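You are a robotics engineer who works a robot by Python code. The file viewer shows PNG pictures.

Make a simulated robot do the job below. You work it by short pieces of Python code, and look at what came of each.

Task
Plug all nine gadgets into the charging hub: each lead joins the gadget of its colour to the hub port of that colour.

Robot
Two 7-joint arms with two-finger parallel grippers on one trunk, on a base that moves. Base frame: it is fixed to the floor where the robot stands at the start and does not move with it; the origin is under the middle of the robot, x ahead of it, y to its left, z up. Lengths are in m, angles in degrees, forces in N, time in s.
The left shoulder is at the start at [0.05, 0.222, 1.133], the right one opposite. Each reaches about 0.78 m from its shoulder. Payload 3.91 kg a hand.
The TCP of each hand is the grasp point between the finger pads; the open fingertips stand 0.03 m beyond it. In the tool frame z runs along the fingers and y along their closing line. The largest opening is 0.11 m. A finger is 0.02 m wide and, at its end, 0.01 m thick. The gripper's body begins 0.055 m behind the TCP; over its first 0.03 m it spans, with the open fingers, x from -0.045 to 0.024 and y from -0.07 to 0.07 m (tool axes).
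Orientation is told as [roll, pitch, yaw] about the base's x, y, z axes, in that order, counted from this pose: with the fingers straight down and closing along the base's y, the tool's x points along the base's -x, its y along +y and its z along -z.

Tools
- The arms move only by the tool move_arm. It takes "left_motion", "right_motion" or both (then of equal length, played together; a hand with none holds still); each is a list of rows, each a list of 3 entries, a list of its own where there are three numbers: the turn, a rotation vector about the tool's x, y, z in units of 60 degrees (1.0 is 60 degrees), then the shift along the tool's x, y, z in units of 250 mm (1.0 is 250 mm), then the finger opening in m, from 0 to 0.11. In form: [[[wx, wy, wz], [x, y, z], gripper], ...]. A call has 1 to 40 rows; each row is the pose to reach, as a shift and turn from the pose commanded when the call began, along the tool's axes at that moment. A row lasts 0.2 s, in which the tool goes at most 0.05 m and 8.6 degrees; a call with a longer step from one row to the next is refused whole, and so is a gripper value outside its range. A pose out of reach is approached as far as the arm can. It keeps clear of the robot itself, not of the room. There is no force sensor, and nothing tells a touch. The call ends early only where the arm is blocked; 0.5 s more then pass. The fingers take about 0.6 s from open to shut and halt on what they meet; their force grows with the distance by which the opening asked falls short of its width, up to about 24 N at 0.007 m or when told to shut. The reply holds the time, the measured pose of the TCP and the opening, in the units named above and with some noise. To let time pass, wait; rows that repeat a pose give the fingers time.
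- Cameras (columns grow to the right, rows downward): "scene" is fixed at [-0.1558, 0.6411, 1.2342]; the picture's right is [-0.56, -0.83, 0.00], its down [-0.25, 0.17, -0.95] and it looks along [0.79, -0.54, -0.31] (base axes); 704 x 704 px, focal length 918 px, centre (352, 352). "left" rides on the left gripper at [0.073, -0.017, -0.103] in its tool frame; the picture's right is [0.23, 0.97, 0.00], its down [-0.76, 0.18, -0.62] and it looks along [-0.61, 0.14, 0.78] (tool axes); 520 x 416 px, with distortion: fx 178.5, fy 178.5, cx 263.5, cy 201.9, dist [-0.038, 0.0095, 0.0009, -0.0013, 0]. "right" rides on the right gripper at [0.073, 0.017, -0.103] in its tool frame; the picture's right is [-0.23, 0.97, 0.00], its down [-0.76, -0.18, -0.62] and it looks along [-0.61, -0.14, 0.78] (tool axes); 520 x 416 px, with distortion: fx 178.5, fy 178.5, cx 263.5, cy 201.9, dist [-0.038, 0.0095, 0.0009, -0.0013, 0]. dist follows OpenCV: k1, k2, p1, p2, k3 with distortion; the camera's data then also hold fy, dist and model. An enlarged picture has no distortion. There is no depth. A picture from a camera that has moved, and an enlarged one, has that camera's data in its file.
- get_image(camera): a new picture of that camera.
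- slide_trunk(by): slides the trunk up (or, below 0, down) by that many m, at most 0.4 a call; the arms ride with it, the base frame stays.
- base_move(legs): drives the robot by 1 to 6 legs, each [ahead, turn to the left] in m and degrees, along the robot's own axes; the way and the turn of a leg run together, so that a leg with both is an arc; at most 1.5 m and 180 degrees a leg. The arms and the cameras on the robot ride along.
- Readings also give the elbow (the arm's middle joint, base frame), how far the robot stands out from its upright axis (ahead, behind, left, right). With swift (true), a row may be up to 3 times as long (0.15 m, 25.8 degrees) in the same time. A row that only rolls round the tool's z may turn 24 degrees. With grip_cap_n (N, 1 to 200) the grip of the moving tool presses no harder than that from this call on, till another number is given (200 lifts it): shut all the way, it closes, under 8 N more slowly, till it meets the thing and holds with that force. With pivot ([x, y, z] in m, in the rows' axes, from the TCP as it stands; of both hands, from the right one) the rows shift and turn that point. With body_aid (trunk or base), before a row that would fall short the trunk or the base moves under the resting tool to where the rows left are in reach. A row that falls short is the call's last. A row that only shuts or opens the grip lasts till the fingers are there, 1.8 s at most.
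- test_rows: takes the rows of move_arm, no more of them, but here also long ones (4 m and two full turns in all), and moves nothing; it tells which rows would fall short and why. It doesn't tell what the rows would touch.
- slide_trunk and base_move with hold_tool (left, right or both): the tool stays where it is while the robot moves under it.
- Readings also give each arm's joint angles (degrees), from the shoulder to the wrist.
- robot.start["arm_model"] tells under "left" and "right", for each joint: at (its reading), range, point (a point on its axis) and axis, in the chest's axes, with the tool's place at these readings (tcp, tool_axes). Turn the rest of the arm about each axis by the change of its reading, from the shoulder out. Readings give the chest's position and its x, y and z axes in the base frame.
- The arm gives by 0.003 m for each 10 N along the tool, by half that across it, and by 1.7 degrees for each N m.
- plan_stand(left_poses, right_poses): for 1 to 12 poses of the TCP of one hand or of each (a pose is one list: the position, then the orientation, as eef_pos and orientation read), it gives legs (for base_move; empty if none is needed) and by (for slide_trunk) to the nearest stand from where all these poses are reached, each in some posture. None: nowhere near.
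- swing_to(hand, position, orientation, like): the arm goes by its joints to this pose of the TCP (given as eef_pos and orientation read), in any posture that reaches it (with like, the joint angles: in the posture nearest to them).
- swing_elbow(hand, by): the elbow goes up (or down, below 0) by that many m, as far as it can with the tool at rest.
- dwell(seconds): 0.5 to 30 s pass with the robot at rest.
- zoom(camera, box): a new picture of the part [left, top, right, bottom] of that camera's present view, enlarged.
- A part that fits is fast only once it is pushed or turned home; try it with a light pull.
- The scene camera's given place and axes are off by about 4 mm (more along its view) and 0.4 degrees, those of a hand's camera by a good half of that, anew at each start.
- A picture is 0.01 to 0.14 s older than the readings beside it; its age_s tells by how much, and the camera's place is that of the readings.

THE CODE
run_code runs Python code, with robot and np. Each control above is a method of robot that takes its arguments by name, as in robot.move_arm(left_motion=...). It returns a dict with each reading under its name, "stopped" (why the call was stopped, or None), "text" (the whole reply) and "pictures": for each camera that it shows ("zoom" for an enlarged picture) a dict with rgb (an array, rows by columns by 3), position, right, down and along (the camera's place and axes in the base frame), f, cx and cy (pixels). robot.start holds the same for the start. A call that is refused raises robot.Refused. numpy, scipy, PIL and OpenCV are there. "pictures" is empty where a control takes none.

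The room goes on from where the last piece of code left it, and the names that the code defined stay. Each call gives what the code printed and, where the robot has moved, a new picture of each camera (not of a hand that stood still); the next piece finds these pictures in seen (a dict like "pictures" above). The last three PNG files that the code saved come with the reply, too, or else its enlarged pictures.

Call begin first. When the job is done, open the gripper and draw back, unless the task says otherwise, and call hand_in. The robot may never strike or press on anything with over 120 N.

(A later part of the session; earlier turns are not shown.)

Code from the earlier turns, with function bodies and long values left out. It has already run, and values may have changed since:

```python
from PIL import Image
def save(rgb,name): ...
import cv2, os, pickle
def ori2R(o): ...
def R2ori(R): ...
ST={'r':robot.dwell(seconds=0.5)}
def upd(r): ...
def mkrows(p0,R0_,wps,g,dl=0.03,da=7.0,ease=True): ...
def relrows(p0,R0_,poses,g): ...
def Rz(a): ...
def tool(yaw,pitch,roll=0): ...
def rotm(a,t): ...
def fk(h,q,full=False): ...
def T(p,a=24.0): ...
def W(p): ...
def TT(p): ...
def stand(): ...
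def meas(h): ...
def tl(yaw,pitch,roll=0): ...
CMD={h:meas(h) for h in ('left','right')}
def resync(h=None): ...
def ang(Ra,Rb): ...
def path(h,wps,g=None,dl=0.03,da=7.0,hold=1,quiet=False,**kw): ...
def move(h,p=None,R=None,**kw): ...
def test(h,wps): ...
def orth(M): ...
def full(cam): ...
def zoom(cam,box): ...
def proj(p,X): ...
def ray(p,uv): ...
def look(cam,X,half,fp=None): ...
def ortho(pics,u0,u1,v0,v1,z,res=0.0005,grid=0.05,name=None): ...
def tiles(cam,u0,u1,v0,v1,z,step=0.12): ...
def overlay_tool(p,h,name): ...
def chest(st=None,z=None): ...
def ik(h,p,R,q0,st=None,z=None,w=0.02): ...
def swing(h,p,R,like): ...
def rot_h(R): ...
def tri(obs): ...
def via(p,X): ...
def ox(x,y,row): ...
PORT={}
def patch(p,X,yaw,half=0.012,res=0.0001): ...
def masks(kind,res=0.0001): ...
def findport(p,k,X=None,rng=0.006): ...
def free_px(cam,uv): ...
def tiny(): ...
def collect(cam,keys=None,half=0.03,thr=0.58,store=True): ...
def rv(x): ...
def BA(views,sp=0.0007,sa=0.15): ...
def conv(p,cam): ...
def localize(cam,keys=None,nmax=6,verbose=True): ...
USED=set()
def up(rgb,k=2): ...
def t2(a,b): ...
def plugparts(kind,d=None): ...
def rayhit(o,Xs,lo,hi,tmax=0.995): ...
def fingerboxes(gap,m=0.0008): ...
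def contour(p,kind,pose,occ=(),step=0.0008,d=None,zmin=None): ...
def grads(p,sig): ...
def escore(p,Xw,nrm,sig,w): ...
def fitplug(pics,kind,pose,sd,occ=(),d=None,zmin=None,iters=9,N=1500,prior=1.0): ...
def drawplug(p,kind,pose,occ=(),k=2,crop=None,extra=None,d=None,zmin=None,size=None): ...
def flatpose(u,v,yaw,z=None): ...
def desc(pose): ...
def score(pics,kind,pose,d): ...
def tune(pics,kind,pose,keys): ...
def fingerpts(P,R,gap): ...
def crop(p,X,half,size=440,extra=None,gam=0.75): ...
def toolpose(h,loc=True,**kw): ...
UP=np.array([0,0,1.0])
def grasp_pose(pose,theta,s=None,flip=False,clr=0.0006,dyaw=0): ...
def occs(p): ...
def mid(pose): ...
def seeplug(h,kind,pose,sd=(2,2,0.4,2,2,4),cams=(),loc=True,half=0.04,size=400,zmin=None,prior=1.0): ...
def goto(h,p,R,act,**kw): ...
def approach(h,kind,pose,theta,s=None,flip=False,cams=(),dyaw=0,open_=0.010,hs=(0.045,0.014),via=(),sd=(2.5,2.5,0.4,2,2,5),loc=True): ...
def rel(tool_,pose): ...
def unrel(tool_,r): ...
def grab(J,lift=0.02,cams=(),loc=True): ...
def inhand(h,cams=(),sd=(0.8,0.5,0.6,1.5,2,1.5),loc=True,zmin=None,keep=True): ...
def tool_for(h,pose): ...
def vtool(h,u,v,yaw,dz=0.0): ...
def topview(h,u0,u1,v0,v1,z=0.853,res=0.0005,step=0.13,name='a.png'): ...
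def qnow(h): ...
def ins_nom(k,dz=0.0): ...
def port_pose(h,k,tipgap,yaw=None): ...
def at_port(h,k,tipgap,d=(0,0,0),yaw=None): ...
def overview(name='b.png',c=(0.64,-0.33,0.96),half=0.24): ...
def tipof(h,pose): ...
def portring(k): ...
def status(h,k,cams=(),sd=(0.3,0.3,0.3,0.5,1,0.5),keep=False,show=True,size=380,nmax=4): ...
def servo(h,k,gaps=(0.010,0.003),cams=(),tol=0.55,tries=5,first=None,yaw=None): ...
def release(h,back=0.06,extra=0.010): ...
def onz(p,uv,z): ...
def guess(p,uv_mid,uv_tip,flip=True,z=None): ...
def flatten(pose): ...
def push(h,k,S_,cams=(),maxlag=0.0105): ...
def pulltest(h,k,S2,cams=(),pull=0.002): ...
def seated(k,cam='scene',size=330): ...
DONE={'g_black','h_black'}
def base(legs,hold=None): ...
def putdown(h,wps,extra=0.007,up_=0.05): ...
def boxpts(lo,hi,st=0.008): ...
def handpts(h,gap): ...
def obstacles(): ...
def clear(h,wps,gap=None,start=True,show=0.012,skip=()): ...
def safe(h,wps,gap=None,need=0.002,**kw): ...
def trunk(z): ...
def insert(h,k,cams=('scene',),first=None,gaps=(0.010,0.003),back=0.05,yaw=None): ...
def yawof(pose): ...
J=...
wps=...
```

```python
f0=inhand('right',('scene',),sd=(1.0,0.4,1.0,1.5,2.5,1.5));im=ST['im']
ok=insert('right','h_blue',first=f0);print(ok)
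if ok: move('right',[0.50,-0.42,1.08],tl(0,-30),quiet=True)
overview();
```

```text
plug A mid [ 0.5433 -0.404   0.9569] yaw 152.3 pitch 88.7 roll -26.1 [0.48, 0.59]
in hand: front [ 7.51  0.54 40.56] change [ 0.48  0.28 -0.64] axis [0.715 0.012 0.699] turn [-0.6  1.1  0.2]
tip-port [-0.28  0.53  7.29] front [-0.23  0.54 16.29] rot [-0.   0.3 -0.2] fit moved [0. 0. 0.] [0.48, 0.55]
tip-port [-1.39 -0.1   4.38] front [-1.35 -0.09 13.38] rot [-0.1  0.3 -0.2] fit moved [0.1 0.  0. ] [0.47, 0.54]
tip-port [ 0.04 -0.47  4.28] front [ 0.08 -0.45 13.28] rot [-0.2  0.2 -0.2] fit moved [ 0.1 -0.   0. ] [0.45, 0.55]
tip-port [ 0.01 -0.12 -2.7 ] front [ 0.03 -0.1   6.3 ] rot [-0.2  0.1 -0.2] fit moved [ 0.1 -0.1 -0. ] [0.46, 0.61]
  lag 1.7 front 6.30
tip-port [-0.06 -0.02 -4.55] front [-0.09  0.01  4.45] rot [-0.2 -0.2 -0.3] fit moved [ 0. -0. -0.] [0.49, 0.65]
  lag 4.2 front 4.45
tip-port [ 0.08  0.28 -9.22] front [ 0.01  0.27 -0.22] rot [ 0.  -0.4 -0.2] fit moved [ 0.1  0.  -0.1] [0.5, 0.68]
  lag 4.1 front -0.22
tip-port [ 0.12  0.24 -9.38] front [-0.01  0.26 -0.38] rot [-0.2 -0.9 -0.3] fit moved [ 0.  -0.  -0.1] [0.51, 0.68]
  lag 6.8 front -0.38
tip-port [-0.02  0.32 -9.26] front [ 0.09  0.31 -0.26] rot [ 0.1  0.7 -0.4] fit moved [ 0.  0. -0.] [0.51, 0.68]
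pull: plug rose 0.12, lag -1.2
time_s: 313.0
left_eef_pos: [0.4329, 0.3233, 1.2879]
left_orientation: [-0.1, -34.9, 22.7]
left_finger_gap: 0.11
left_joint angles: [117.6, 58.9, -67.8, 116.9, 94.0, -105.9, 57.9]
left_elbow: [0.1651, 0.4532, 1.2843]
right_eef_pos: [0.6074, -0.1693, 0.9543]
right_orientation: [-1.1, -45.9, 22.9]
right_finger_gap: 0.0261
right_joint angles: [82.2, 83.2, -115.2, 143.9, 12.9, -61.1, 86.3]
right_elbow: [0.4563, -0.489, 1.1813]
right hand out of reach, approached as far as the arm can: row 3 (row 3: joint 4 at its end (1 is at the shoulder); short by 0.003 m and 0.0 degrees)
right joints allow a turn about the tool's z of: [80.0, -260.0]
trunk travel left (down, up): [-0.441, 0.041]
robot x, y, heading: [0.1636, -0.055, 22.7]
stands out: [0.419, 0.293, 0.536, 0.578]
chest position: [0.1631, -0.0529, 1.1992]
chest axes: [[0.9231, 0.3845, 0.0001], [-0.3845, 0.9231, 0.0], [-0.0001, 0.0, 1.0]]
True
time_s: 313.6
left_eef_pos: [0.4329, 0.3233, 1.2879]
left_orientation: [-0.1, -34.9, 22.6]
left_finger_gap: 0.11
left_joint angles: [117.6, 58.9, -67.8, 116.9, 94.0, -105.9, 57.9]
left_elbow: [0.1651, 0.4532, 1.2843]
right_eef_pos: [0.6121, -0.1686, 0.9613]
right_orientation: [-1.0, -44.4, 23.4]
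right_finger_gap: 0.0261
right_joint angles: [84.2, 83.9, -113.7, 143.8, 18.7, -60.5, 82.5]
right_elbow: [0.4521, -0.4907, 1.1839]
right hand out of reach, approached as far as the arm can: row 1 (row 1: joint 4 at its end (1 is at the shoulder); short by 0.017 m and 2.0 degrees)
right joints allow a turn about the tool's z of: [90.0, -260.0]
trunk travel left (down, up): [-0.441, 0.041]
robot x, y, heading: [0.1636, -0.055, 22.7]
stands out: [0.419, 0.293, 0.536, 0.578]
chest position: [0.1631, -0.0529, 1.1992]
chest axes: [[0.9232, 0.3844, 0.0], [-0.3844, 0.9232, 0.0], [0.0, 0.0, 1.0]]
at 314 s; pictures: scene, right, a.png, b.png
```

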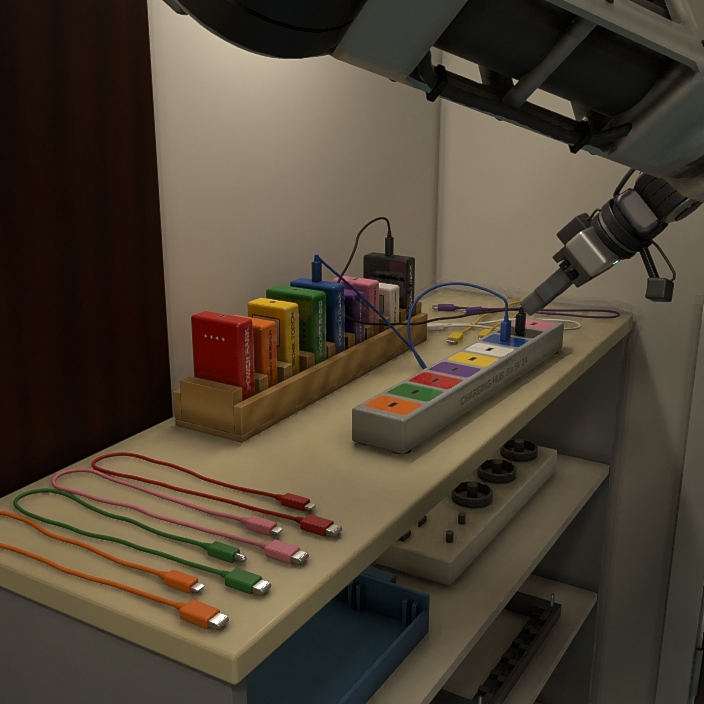

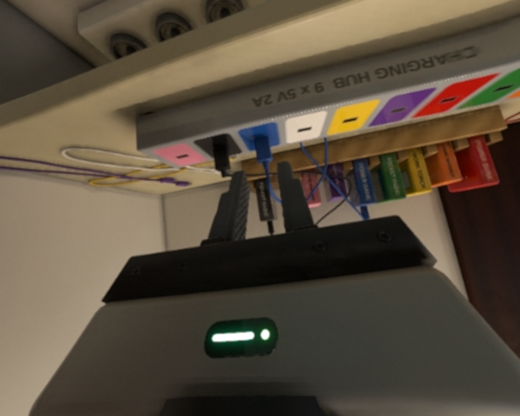

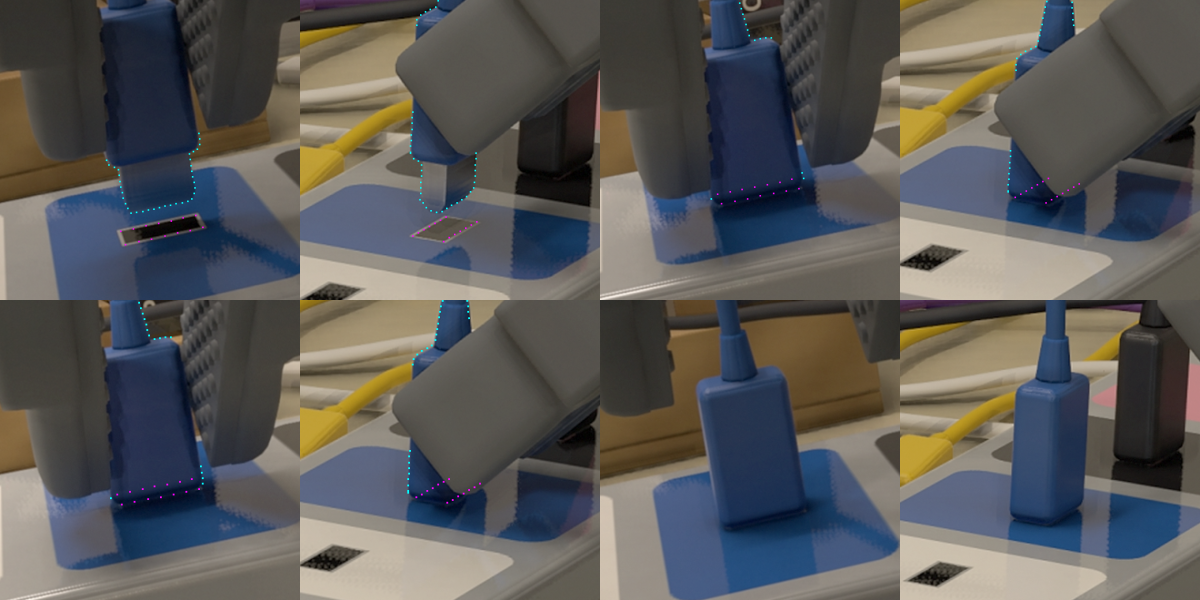

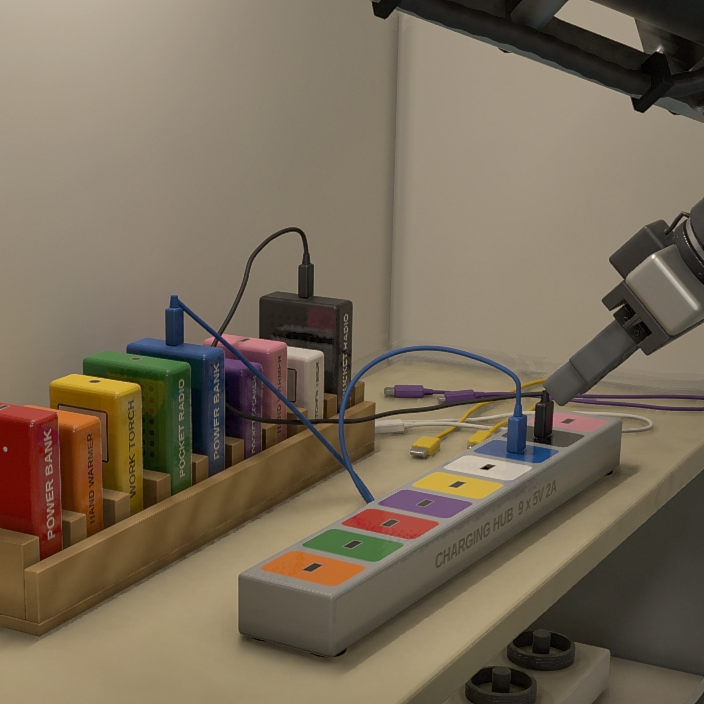

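```python
wps=[(CMD['right'][0]+[0,-0.01,0.03],tl(0,-25)),([0.52,-0.45,1.13],tl(0,-15))]
if safe('right',wps): path('right',wps,quiet=True)
base([[0,-12]])
move('right',[0.52,-0.42,1.15],tl(0,-15),quiet=True)
def ikrep(h,ps,q0=None,st=None,z=None):
    for n,(p,R) in ps.items(): print(n,ik(h,p,R,q0 or [90,25,-100,80,85,-85,60],st=st,z=z))
ikrep('left',dict(S=grasp_pose(flatpose(0.551,0.049,180),45),A=grasp_pose(flatpose(0.513,0.074,180),45),g=ins_nom('g_red'),h=ins_nom('h_red'),oS=grasp_pose(flatpose(0.551,0.2,180),45),oA=grasp_pose(flatpose(0.513,0.225,180),45)))
pose=flatpose(0.551,0.049,180);pg=grasp_pose(pose,45)
wps=[([0.55,0.06,1.12],tl(0,0)),(pg[0]+UP*0.09,tl(0,35)),(pg[0]+UP*0.045,pg[1])]
J=None
if safe('left',wps+[pg],0.022):
    J=approach('left','C',pose,45,via=wps[:2],hs=(0.04,0.012))
```

```text
clearance min 33.7 mm {}
stand [  0.1315  -0.1154 -13.4   ] [0.428, 0.293, 0.538, 0.568] q [117.1, 59.4, -67.9, 117.7, 93.8, -105.4, 58.1] [112.7, 75.9, -92.4, 117.8, 93.9, -93.1, 40.8]
S (array([  72.,   40.,  -97.,   66.,  113., -102.,   39.]), 0.0, array([0.493, 0.209, 1.127]))
A (array([  73.,   49., -101.,   80.,  114.,  -98.,   42.]), 0.0, array([0.475, 0.249, 1.139]))
g (array([  88.,   40., -100.,  107.,   39.,  -77.,   92.]), 0.0, array([0.506, 0.205, 1.192]))
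h (array([  77.,    6., -108.,  109.,   32.,  -99.,  120.]), 0.0, array([0.515, 0.035, 1.13 ]))
oS (array([  73.,   55., -101.,   62.,  108., -105.,   19.]), 0.0, array([0.458, 0.273, 1.145]))
oA (array([  74.,   63., -105.,   73.,  108., -102.,   21.]), 0.0, array([0.431, 0.306, 1.158]))
clearance min 36.7 mm {}
left at [0.57   0.0465 0.918 ] err mm [-0.2 -2.5 -0.7] deg [ 0.  -0.1  0.1] gap 0.0213 q [74.3, 42.8, -93.0, 70.9, 113.6, -107.0, 43.2]
plug C mid [0.5521 0.0478 0.8537] yaw -179.3 pitch 0.2 roll -2.9 [0.51]
plug C mid [0.551  0.0479 0.8537] yaw -178.7 pitch 0.3 roll -1.5 [0.52]
to go mm [  0.8  -1.1 -14.6]
at 323 s; pictures: scene, right, left, a.png
```

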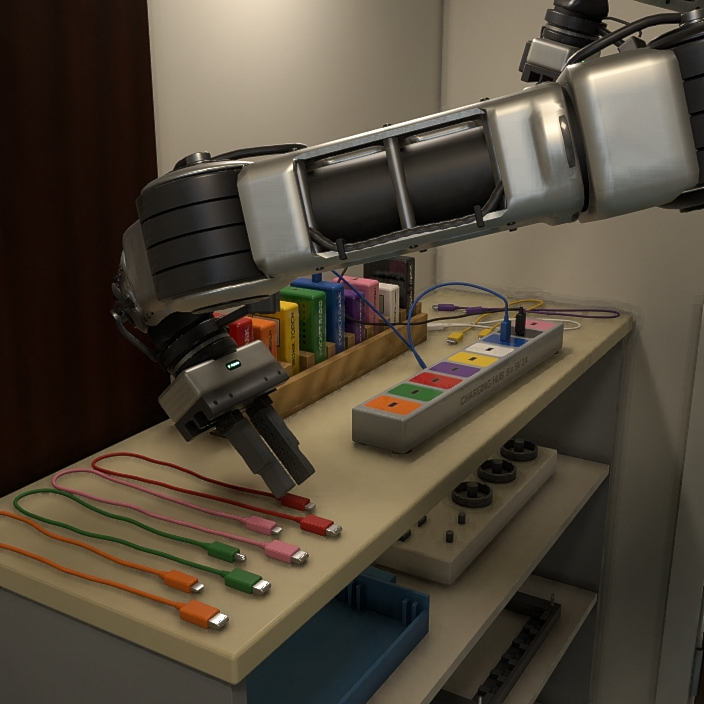

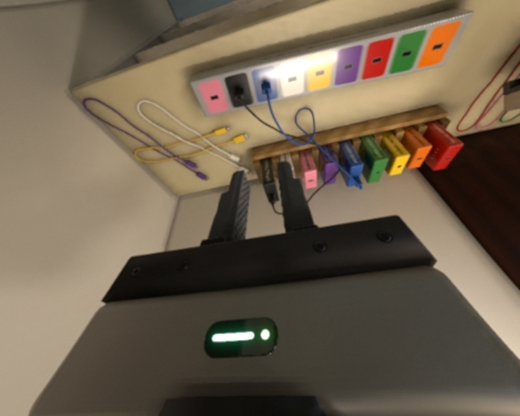

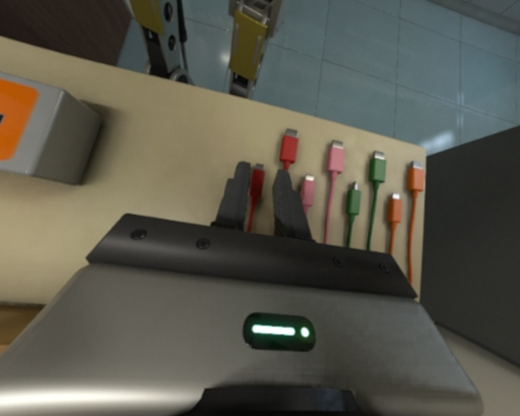

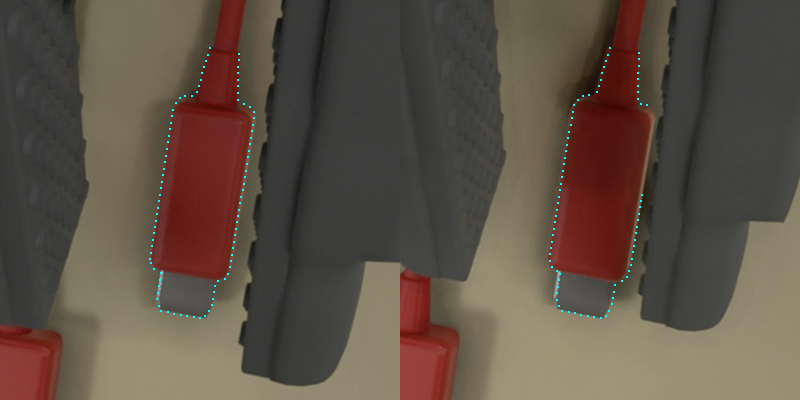

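```python
J['pose']=flatten(J['pose']);grab(J,0.03)
wps=[([0.60,0.04,1.0],tl(0,30)),([0.64,-0.02,1.07],tl(0,-20)),at_port('left','g_red',0.025)]
if safe('left',wps):
    path('left',wps,dl=0.02,da=5,hold=3)
    f0=inhand('left',('scene',),sd=(1.0,0.4,1.0,1.5,2.5,1.5))
```

```text
down: meas-goal mm [0.5 2.  1.5]
gap 0.0111
cam-goal mm [1.2 0.8 0.7]
gap 0.0111
plug C mid [0.5534 0.0486 0.8826] yaw -178.9 pitch 0.3 roll -0.4 [0.67]
in hand: front [ 5.62  0.46 41.9 ] change [0.04 0.46 0.25] axis [0.704 0.002 0.71 ] turn [-0.3 -0.3 -0.2]
clearance min 37.0 mm {}
left at [ 0.7036 -0.0706  1.038 ] err mm [ 1.6 -0.4 -0.2] deg [ 0.11 -0.42 -0.21] gap 0.0111 q [89.4, 40.8, -94.9, 107.8, 42.7, -80.1, 87.1]
plug C mid [ 0.7268 -0.0689  1.0183] yaw 163.8 pitch 89.5 roll -17.0 [0.56, 0.7]
in hand: front [ 6.29  0.5  40.59] change [ 0.67  0.05 -1.3 ] axis [0.714 0.002 0.7  ] turn [-0.2  0.8 -0.2]
at 332 s; pictures: scene, left, a.png
```

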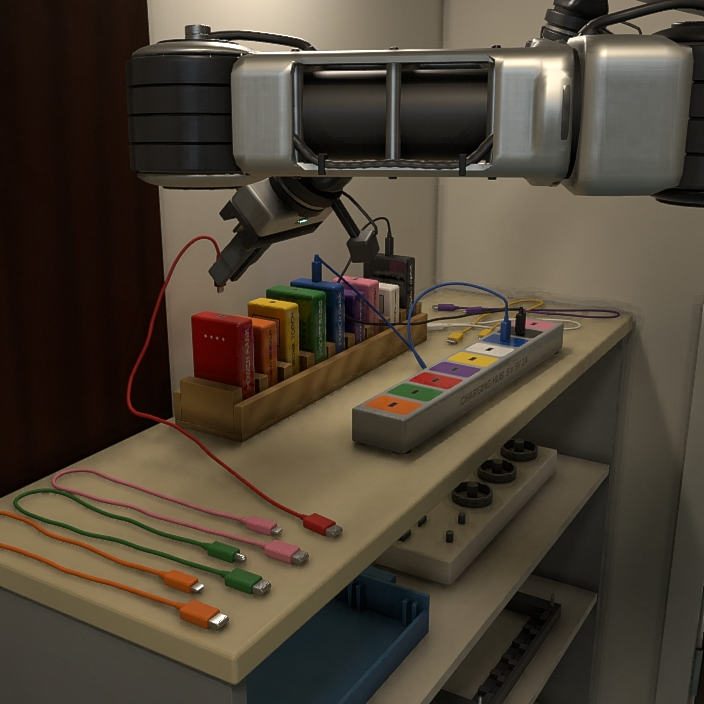

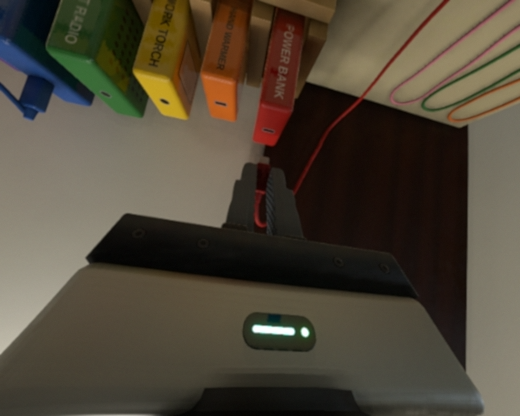

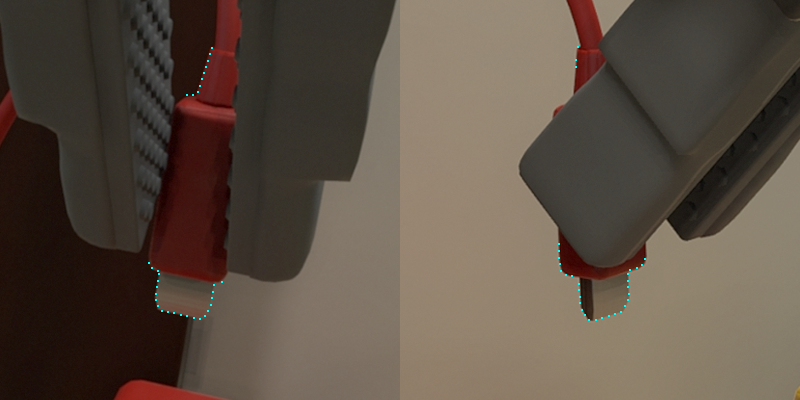

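```python
ok=insert('left','g_red',first=f0);print(ok)
J=None
if ok:
    os.replace('a.png','c0.png');save(np.array(Image.open('c0.png')),'c.png')
    pose=flatpose(0.513,0.074,180);pg=grasp_pose(pose,45)
    wps=[([0.56,-0.03,1.08],tl(0,-20)),([0.50,0.06,1.02],tl(0,20)),(pg[0]+[-0.02,0,0.075],pg[1]),(pg[0]+UP*0.045,pg[1])]
    if safe('left',wps+[pg],0.027):
        J=approach('left','A',pose,45,via=wps[:3],hs=(0.045,0.025,0.012),open_=0.011)
```

```text
tip-port [ 0.17 -0.63 11.04] front [ 0.19 -0.6  17.74] rot [-0.2  0.2  0.2] fit moved [ 0.1  0.  -0. ] [0.56, 0.7]
tip-port [-0.43 -0.14  2.98] front [-0.42 -0.09  9.68] rot [-0.4  0.1  0.1] fit moved [ 0.1 -0.1  0. ] [0.54, 0.73]
tip-port [-0.16 -0.7  -1.24] front [-0.23 -0.64  5.46] rot [-0.5 -0.6  0.1] fit moved [ 0.2 -0.1 -0. ] [0.57, 0.77]
NOT ENTERED
False
at 335 s; pictures: scene, left, a.png
```

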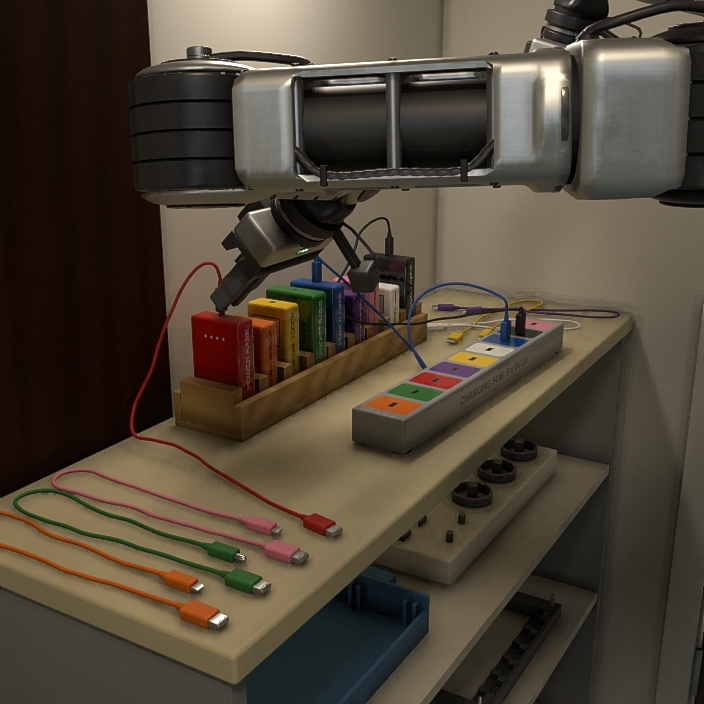

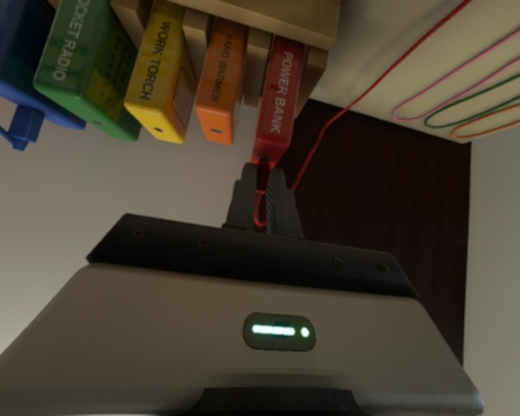

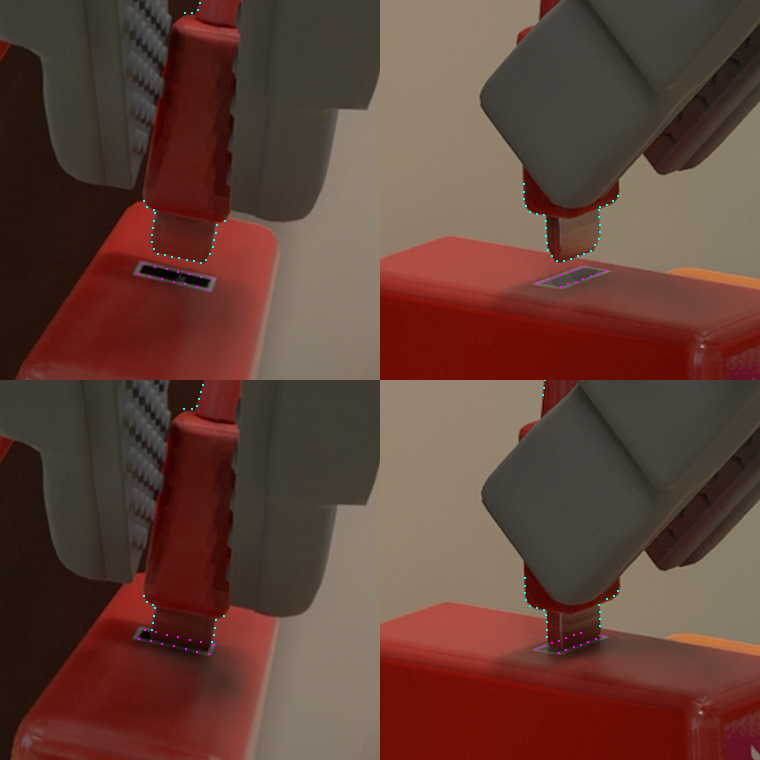

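```python
def push_on(h,k,S_,off,cams=(),maxlag=0.0105):
    pose,act=S_
    for i in range(8):
        lag=(act[0]-CMD[h][0]-off)[2];fr=pose[0][2]-PORT[k][2];print('  lag %.1f front %.2f'%(lag*1000,fr*1000))
        if (fr<0.0001 and lag>0.0065) or lag>maxlag: break
        d=float(np.clip(max(fr+0.0004+0.007-lag,0.0015),0.0015,0.0045 if lag<0.005 else 0.003))
        e=tipof(h,pose)-PORT[k];lat=-np.r_[e[:2],0]*0.7*(np.abs(e[:2]).max()>0.0004)
        move(h,CMD[h][0]-UP*d+lat,dl=0.0015,hold=2,quiet=True);pose,act=status(h,k,cams,sd=(0.5,0.3,0.3,0.5,1.5,0.5))
    ST['off']=off;return pose,act
def push(h,k,S_,cams=()):
    pose,act=S_;USED.add(k);off=act[0]-CMD[h][0];ims=[ST['im']];ST['off']=off
    e=tipof(h,pose)-PORT[k]
    move(h,CMD[h][0]-UP*(e[2]+0.0045),dl=0.002,hold=2,quiet=True);pose,act=status(h,k,cams,sd=(0.5,0.3,0.3,0.5,1.5,0.5));ims.append(ST['im'])
    e=tipof(h,pose)-PORT[k]
    if e[2]>-0.0008 or np.abs(e[:2]).max()>0.0013:
        print('NOT ENTERED');save(np.vstack(ims),'a.png');return None
    return push_on(h,k,(pose,act),off,cams)
def finish(h,k,S2,cams,im0=None,back=0.05,name='c.png'):
    fr=S2[0][0][2]-PORT[k][2]
    if fr>0.0002: print('NOT HOME');ST['S2']=S2;return False
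    im1=ST['im'];pulltest(h,k,S2,cams,0.0025);im2=ST['im']
    release(h,back);DONE.add(k)
    row=[seated(k,c) for c in (h,)+tuple(cams)]
    rs=lambda im:cv2.resize(im,None,fx=260/im.shape[0],fy=260/im.shape[0],interpolation=cv2.INTER_AREA)
    save(np.vstack([np.hstack([rs(im0 if im0 is not None else im1),rs(im1)]),np.hstack([rs(im2),rs(np.hstack(row))])]),name)
    if os.path.exists('a.png'): os.remove('a.png')
    return True
def insert(h,k,cams=('scene',),first=None,gaps=(0.010,0.003),back=0.05,yaw=None):
    S_=servo(h,k,gaps,cams,first=first,yaw=yaw)
    if not S_: return False
    if np.abs((tipof(h,S_[0])-PORT[k])[:2]).max()>0.0008: print('NOT CENTRED');return False
    im0=ST['im'];S2=push(h,k,S_,cams)
    return bool(S2) and finish(h,k,S2,cams,im0,back)
S1=status('left','g_red',('scene',))
off=S1[1][0]-CMD['left'][0]-UP*0.0033
S2=push_on('left','g_red',S1,off,('scene',));ok=finish('left','g_red',S2,('scene',));print(ok)
J=None
if ok:
    pose=flatpose(0.513,0.074,180);pg=grasp_pose(pose,45)
    wps=[([0.56,-0.03,1.08],tl(0,-20)),([0.50,0.06,1.02],tl(0,20)),(pg[0]+[-0.02,0,0.075],pg[1]),(pg[0]+UP*0.045,pg[1])]
    if safe('left',wps+[pg],0.027):
        J=approach('left','A',pose,45,via=wps[:3],hs=(0.045,0.025,0.012),open_=0.011)
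```

```text
tip-port [-0.17 -0.69 -1.24] front [-0.24 -0.63  5.45] rot [-0.5 -0.6  0.1] fit moved [ 0.2 -0.1 -0. ] [0.57, 0.77]
  lag 3.3 front 5.45
tip-port [-0.09 -0.4  -3.46] front [-0.21 -0.32  3.24] rot [-0.6 -1.   0.2] fit moved [ 0.1 -0.1  0. ] [0.58, 0.79]
  lag 5.4 front 3.24
tip-port [-0.23 -0.03 -7.01] front [-0.28 -0.   -0.31] rot [-0.3 -0.4  0.3] fit moved [ 0.   0.1 -0.2] [0.62, 0.79]
  lag 5.1 front -0.31
tip-port [-0.13 -0.06 -7.08] front [-0.23 -0.02 -0.38] rot [-0.3 -0.9  0.2] fit moved [ 0.   0.  -0.2] [0.62, 0.79]
  lag 6.8 front -0.38
tip-port [-0.33  0.2  -6.87] front [-0.29  0.21 -0.17] rot [-0.1  0.3  0.2] fit moved [ 0.   0.  -0.1] [0.61, 0.79]
pull: plug rose 0.21, lag -1.8
True
clearance min 36.7 mm {}
left at [0.5327 0.0731 0.9228] err mm [ 0.5 -0.9 -0.9] deg [ 0.  -0.2  0.1] gap 0.0271 q [74.1, 51.7, -94.0, 83.9, 113.9, -104.2, 46.4]
plug A mid [0.5086 0.0707 0.8537] yaw 169.3 pitch -0.7 roll -0.2 [0.53]
plug A mid [0.5094 0.0712 0.8534] yaw 169.6 pitch -0.6 roll -2.4 [0.51]
plug A mid [0.5098 0.0703 0.8532] yaw 169.3 pitch -0.1 roll -1.4 [0.54]
to go mm [ -0.   -0.2 -11.7]
at 351 s; pictures: scene, left, c.png, a.png
```

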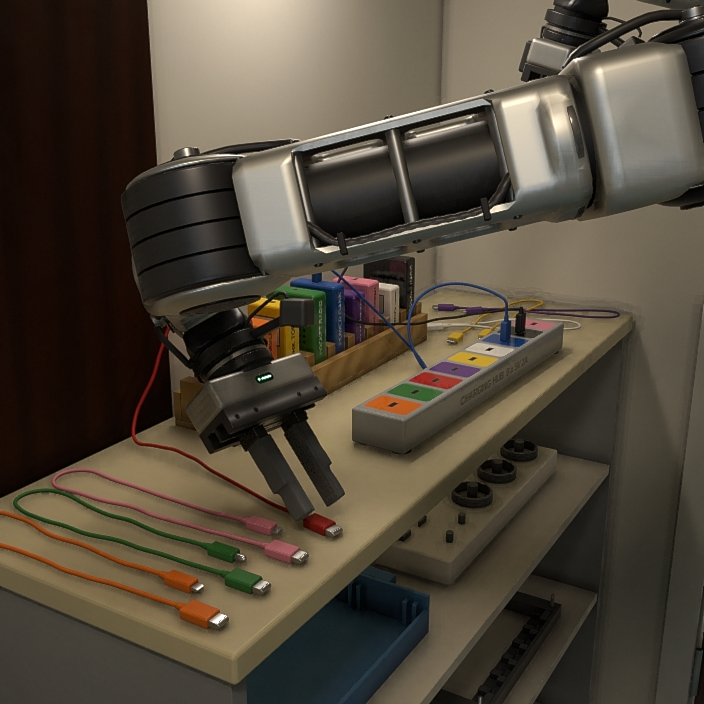

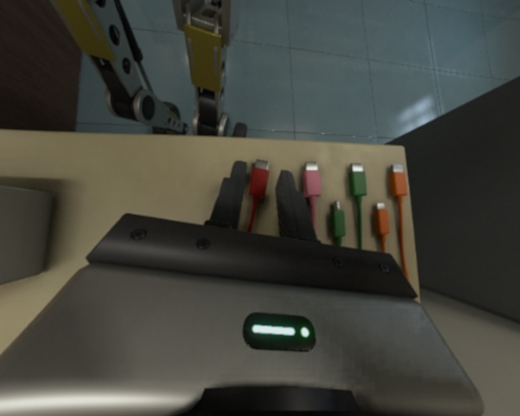

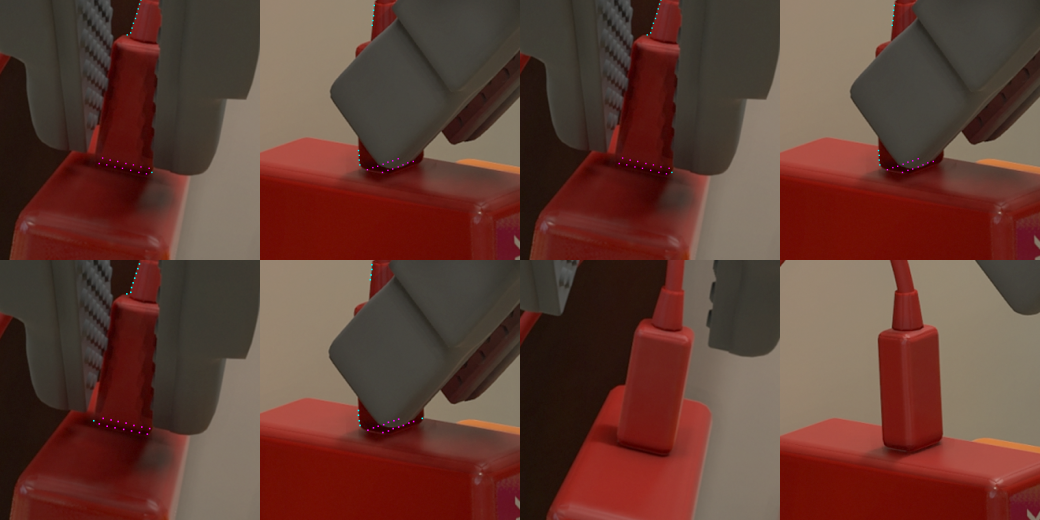

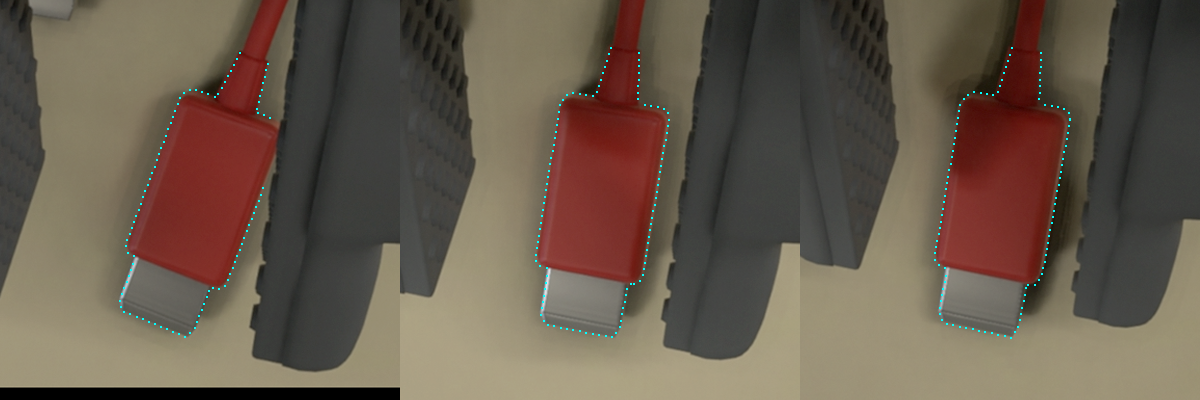

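```python
J['pose']=flatten(J['pose']);grab(J,0.03)
wps=[([0.50,0.04,1.0],tl(-5,25)),([0.50,-0.08,1.05],tl(0,-10)),([0.51,-0.2,1.02],tl(0,-38)),at_port('left','h_red',0.03)]
if safe('left',wps):
    path('left',wps,dl=0.02,da=5,hold=3)
    f0=inhand('left',('scene',),sd=(1.0,0.4,1.0,1.5,2.5,1.5))
```

```text
down: meas-goal mm [-0.2  0.6  1.5]
gap 0.0148
cam-goal mm [-0.1  0.1  2.1]
gap 0.0148
plug A mid [0.5078 0.0707 0.8824] yaw 169.7 pitch -0.0 roll -1.7 [0.63]
in hand: front [ 3.77  0.24 42.3 ] change [0.57 0.24 0.59] axis [ 0.701 -0.008  0.713] turn [-0.9  0.1 -1.6]
clearance min 43.1 mm {}
left at [ 0.5238 -0.2192  0.9614] err mm [ 1.6 -0.3  0. ] deg [-0.17 -0.06  0.13] gap 0.0147 q [89.4, 4.6, -111.3, 112.2, 43.3, -95.3, 124.3]
plug A mid [ 0.5476 -0.2203  0.9409] yaw 55.1 pitch 89.5 roll -123.3 [0.42, 0.69]
in hand: front [ 4.54  0.39 40.93] change [ 0.77  0.16 -1.37] axis [0.699 0.001 0.715] turn [-0.4 -0.2  0.3]
at 360 s; pictures: scene, left, a.png
```

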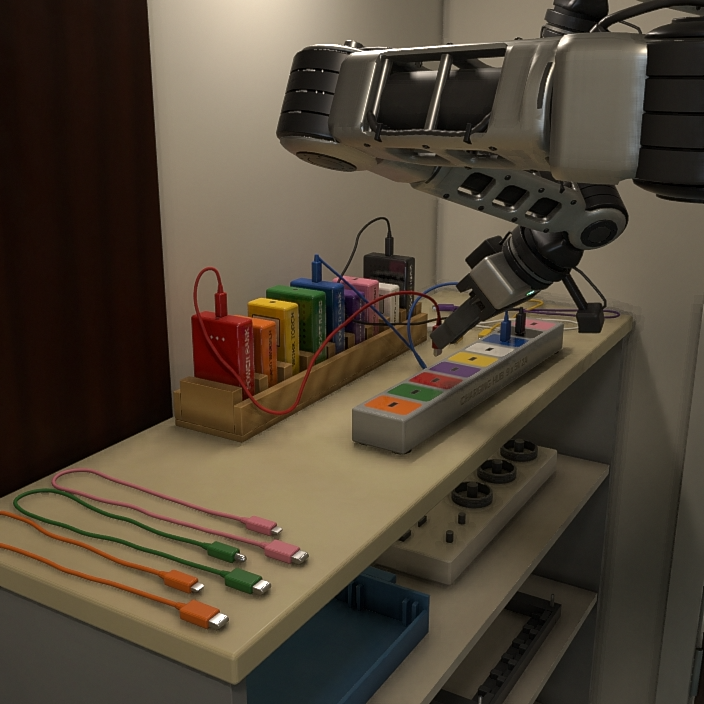

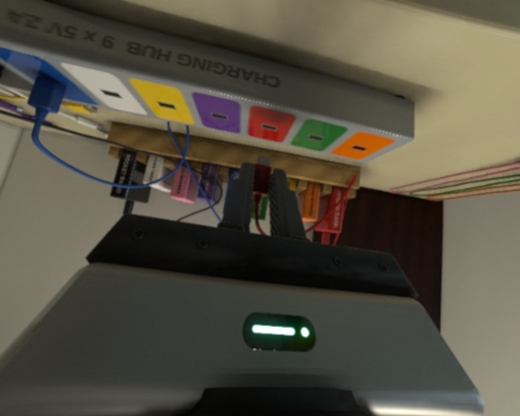

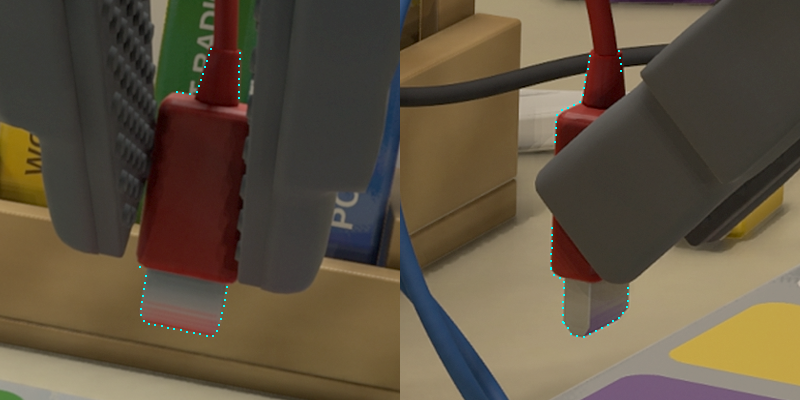

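```python
ok=insert('left','h_red',first=f0);print(ok)
if ok:
    wps=[(CMD['left'][0]+[-0.01,0,0.04],tl(0,-35)),([0.50,-0.12,1.13],tl(0,-15)),([0.52,0.10,1.30],tl(-10,-35))]
    if safe('left',wps): path('left',wps,quiet=True)
```

```text
tip-port [ 0.02  1.01 10.76] front [-0.04  0.93 19.76] rot [ 0.5 -0.4 -0.2] fit moved [-0.1  0.1  0.2] [0.54, 0.64]
tip-port [ 0.32 -0.44  3.14] front [ 0.27 -0.51 12.14] rot [ 0.4 -0.4 -0.2] fit moved [-0.   0.   0.1] [0.53, 0.66]
tip-port [ 0.06 -0.45 -2.57] front [-0.   -0.46  6.43] rot [ 0.1 -0.4 -0.2] fit moved [ 0.  -0.1  0. ] [0.56, 0.69]
  lag 1.9 front 6.43
tip-port [ 0.11 -0.32 -4.31] front [-0.01 -0.32  4.69] rot [ 0.  -0.8 -0.2] fit moved [-0.  -0.1  0. ] [0.62, 0.72]
  lag 4.5 front 4.69
tip-port [ 0.16 -0.29 -8.67] front [ 0.02 -0.29  0.33] rot [-0.  -0.9 -0.1] fit moved [-0.  -0.1  0. ] [0.63, 0.75]
  lag 4.6 front 0.33
tip-port [ 0.25 -0.28 -9.43] front [ 0.05 -0.27 -0.44] rot [-0.  -1.3 -0.1] fit moved [-0. -0. -0.] [0.63, 0.75]
  lag 6.9 front -0.44
tip-port [ 0.04 -0.22 -9.25] front [ 0.1  -0.25 -0.25] rot [ 0.2  0.4 -0.3] fit moved [-0.  -0.1 -0. ] [0.57, 0.75]
pull: plug rose 0.19, lag -1.6
True
clearance min 38.6 mm {}
at 378 s; pictures: scene, left, c.png
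```

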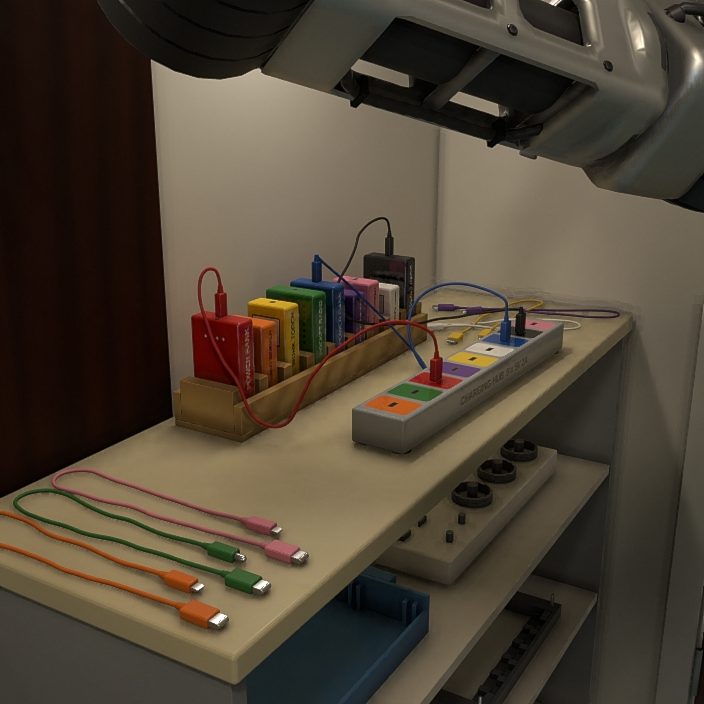

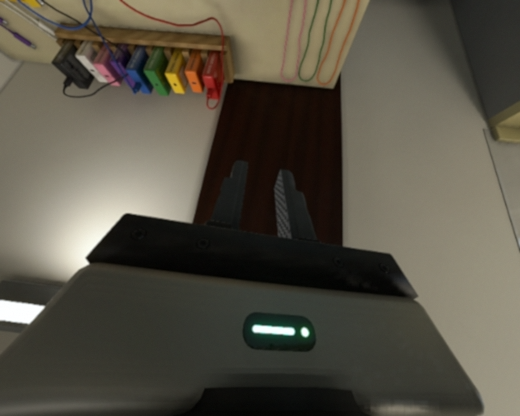

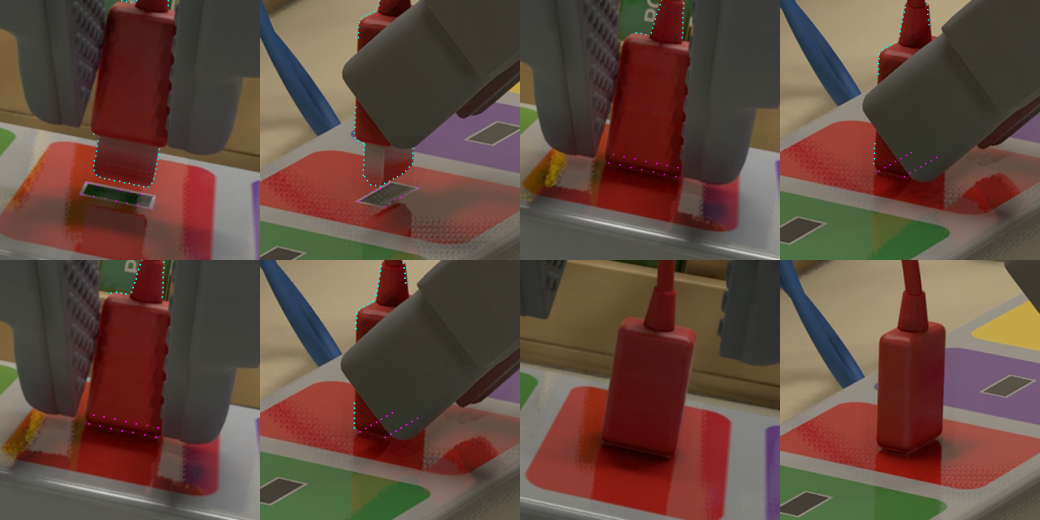

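```python
def contour(p,kind,pose,occ=(),step=0.0008,d=None,zmin=None,_c=contour if 'contour0' not in globals() else contour0):
    pts,nrm,lab=_c(p,kind,pose,occ,step,d,zmin)
    if len(pts)==0: return pts,nrm,lab
    Xw=pts@pose[1].T+pose[0];keep=np.ones(len(pts),bool)
    for n,(yw,c,hf) in obstacles().items():
        if n in('top','backwall','rightwall','rack2') or np.linalg.norm(c-mid(pose))<0.012: continue
        if not n.startswith('plug'): hf=hf-[0,0,0.0002]
        keep&=~rayhit((p['C']-c)@Rz(yw),(Xw-c)@Rz(yw),-hf,hf,0.999)
    return pts[keep],nrm[keep],lab[keep]
contour0=contour.__defaults__[-1]
base([[0,57]])
pose=flatpose(0.551,0.0975,180);pg=grasp_pose(pose,45,s=0.0185)
print(ik('right',*pg,[75,25,-100,60,120,-95,60]))
wps=[([0.55,0.09,1.08],tl(10,10)),(pg[0]+UP*0.09,tl(0,35)),(pg[0]+UP*0.045,pg[1])]
J=None
if safe('right',wps+[pg],0.022):
    J=approach('right','C',pose,45,s=0.0185,via=wps[:2],hs=(0.04,0.012),open_=0.009)
```

```text
stand [ 0.1258 -0.114  43.2   ] [0.483, 0.293, 0.565, 0.507] q [125.4, 71.1, -67.1, 123.6, 102.0, -110.9, 57.1] [111.1, 52.2, -91.3, 107.8, 97.0, -89.4, 42.8]
(array([ 72.,  25., -95.,  48., 126., -91.,  60.]), 0.0, array([ 0.581, -0.142,  1.115]))
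clearance min 36.7 mm {}
right at [0.5677 0.0975 0.917 ] err mm [-3.   0.  -1.7] deg [0.21 0.   0.09] gap 0.0212 q [76.0, 30.2, -94.6, 57.1, 128.1, -90.8, 65.4]
plug C mid [0.5515 0.0986 0.8538] yaw -179.5 pitch 0.7 roll -0.1 [0.53]
plug C mid [0.5513 0.0983 0.8538] yaw -179.0 pitch 1.4 roll -0.8 [0.58]
to go mm [ -1.6  -1.  -12.5]
at 385 s; pictures: scene, right, left, a.png
```

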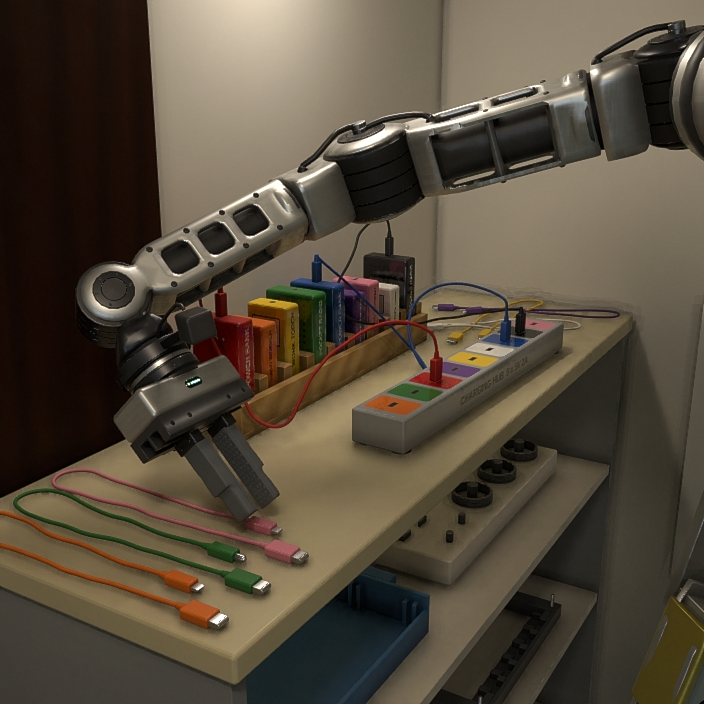

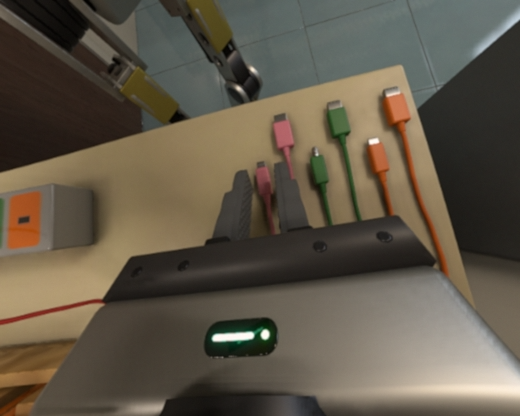

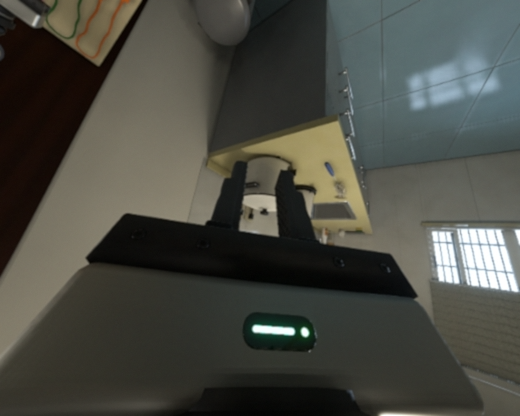

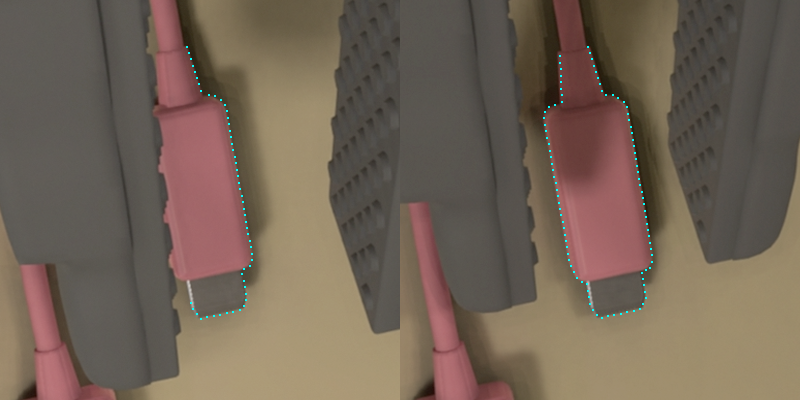

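```python
J['pose']=flatten(J['pose']);grab(J,0.03)
wps=[([0.57,0.09,1.05],tl(10,25)),([0.56,0.06,1.19],tl(30,-5))]
if safe('right',wps):
    path('right',wps,dl=0.02,da=5,hold=2);im1=overview(c=(0.64,0.0,1.02),half=0.24)
    base([[0,-22]]);im2=overview(c=(0.64,-0.05,1.02),half=0.26);save(np.hstack([im1,im2])[::4,::4] if False else cv2.resize(np.hstack([im1,im2]),None,fx=0.75,fy=0.75,interpolation=cv2.INTER_AREA),'b.png')
```

```text
down: meas-goal mm [-2.3  1.   1.3]
gap 0.0109
cam-goal mm [-1.   0.3  0.2]
gap 0.0109
plug C mid [0.553  0.0992 0.8834] yaw -179.4 pitch 1.0 roll 0.6 [0.58]
in hand: front [ 3.85  0.33 40.44] change [-0.62  0.33  0.26] axis [0.691 0.008 0.722] turn [ 0.  -1.   0.7]
clearance min 45.6 mm {}
right at [0.56   0.0611 1.1887] err mm [-0.   1.1 -1.3] deg [ 0.19 -0.12  0.11] gap 0.0109 q [115.1, 41.0, -89.8, 99.3, 106.7, -101.5, 73.3]
stand [ 0.1316 -0.1151 21.6   ] [0.476, 0.293, 0.565, 0.463] q [125.2, 71.2, -67.1, 123.8, 101.9, -110.8, 57.1] [115.0, 40.9, -89.8, 99.3, 106.7, -101.5, 73.4]
at 395 s; pictures: scene, right, left, a.png, b.png
```

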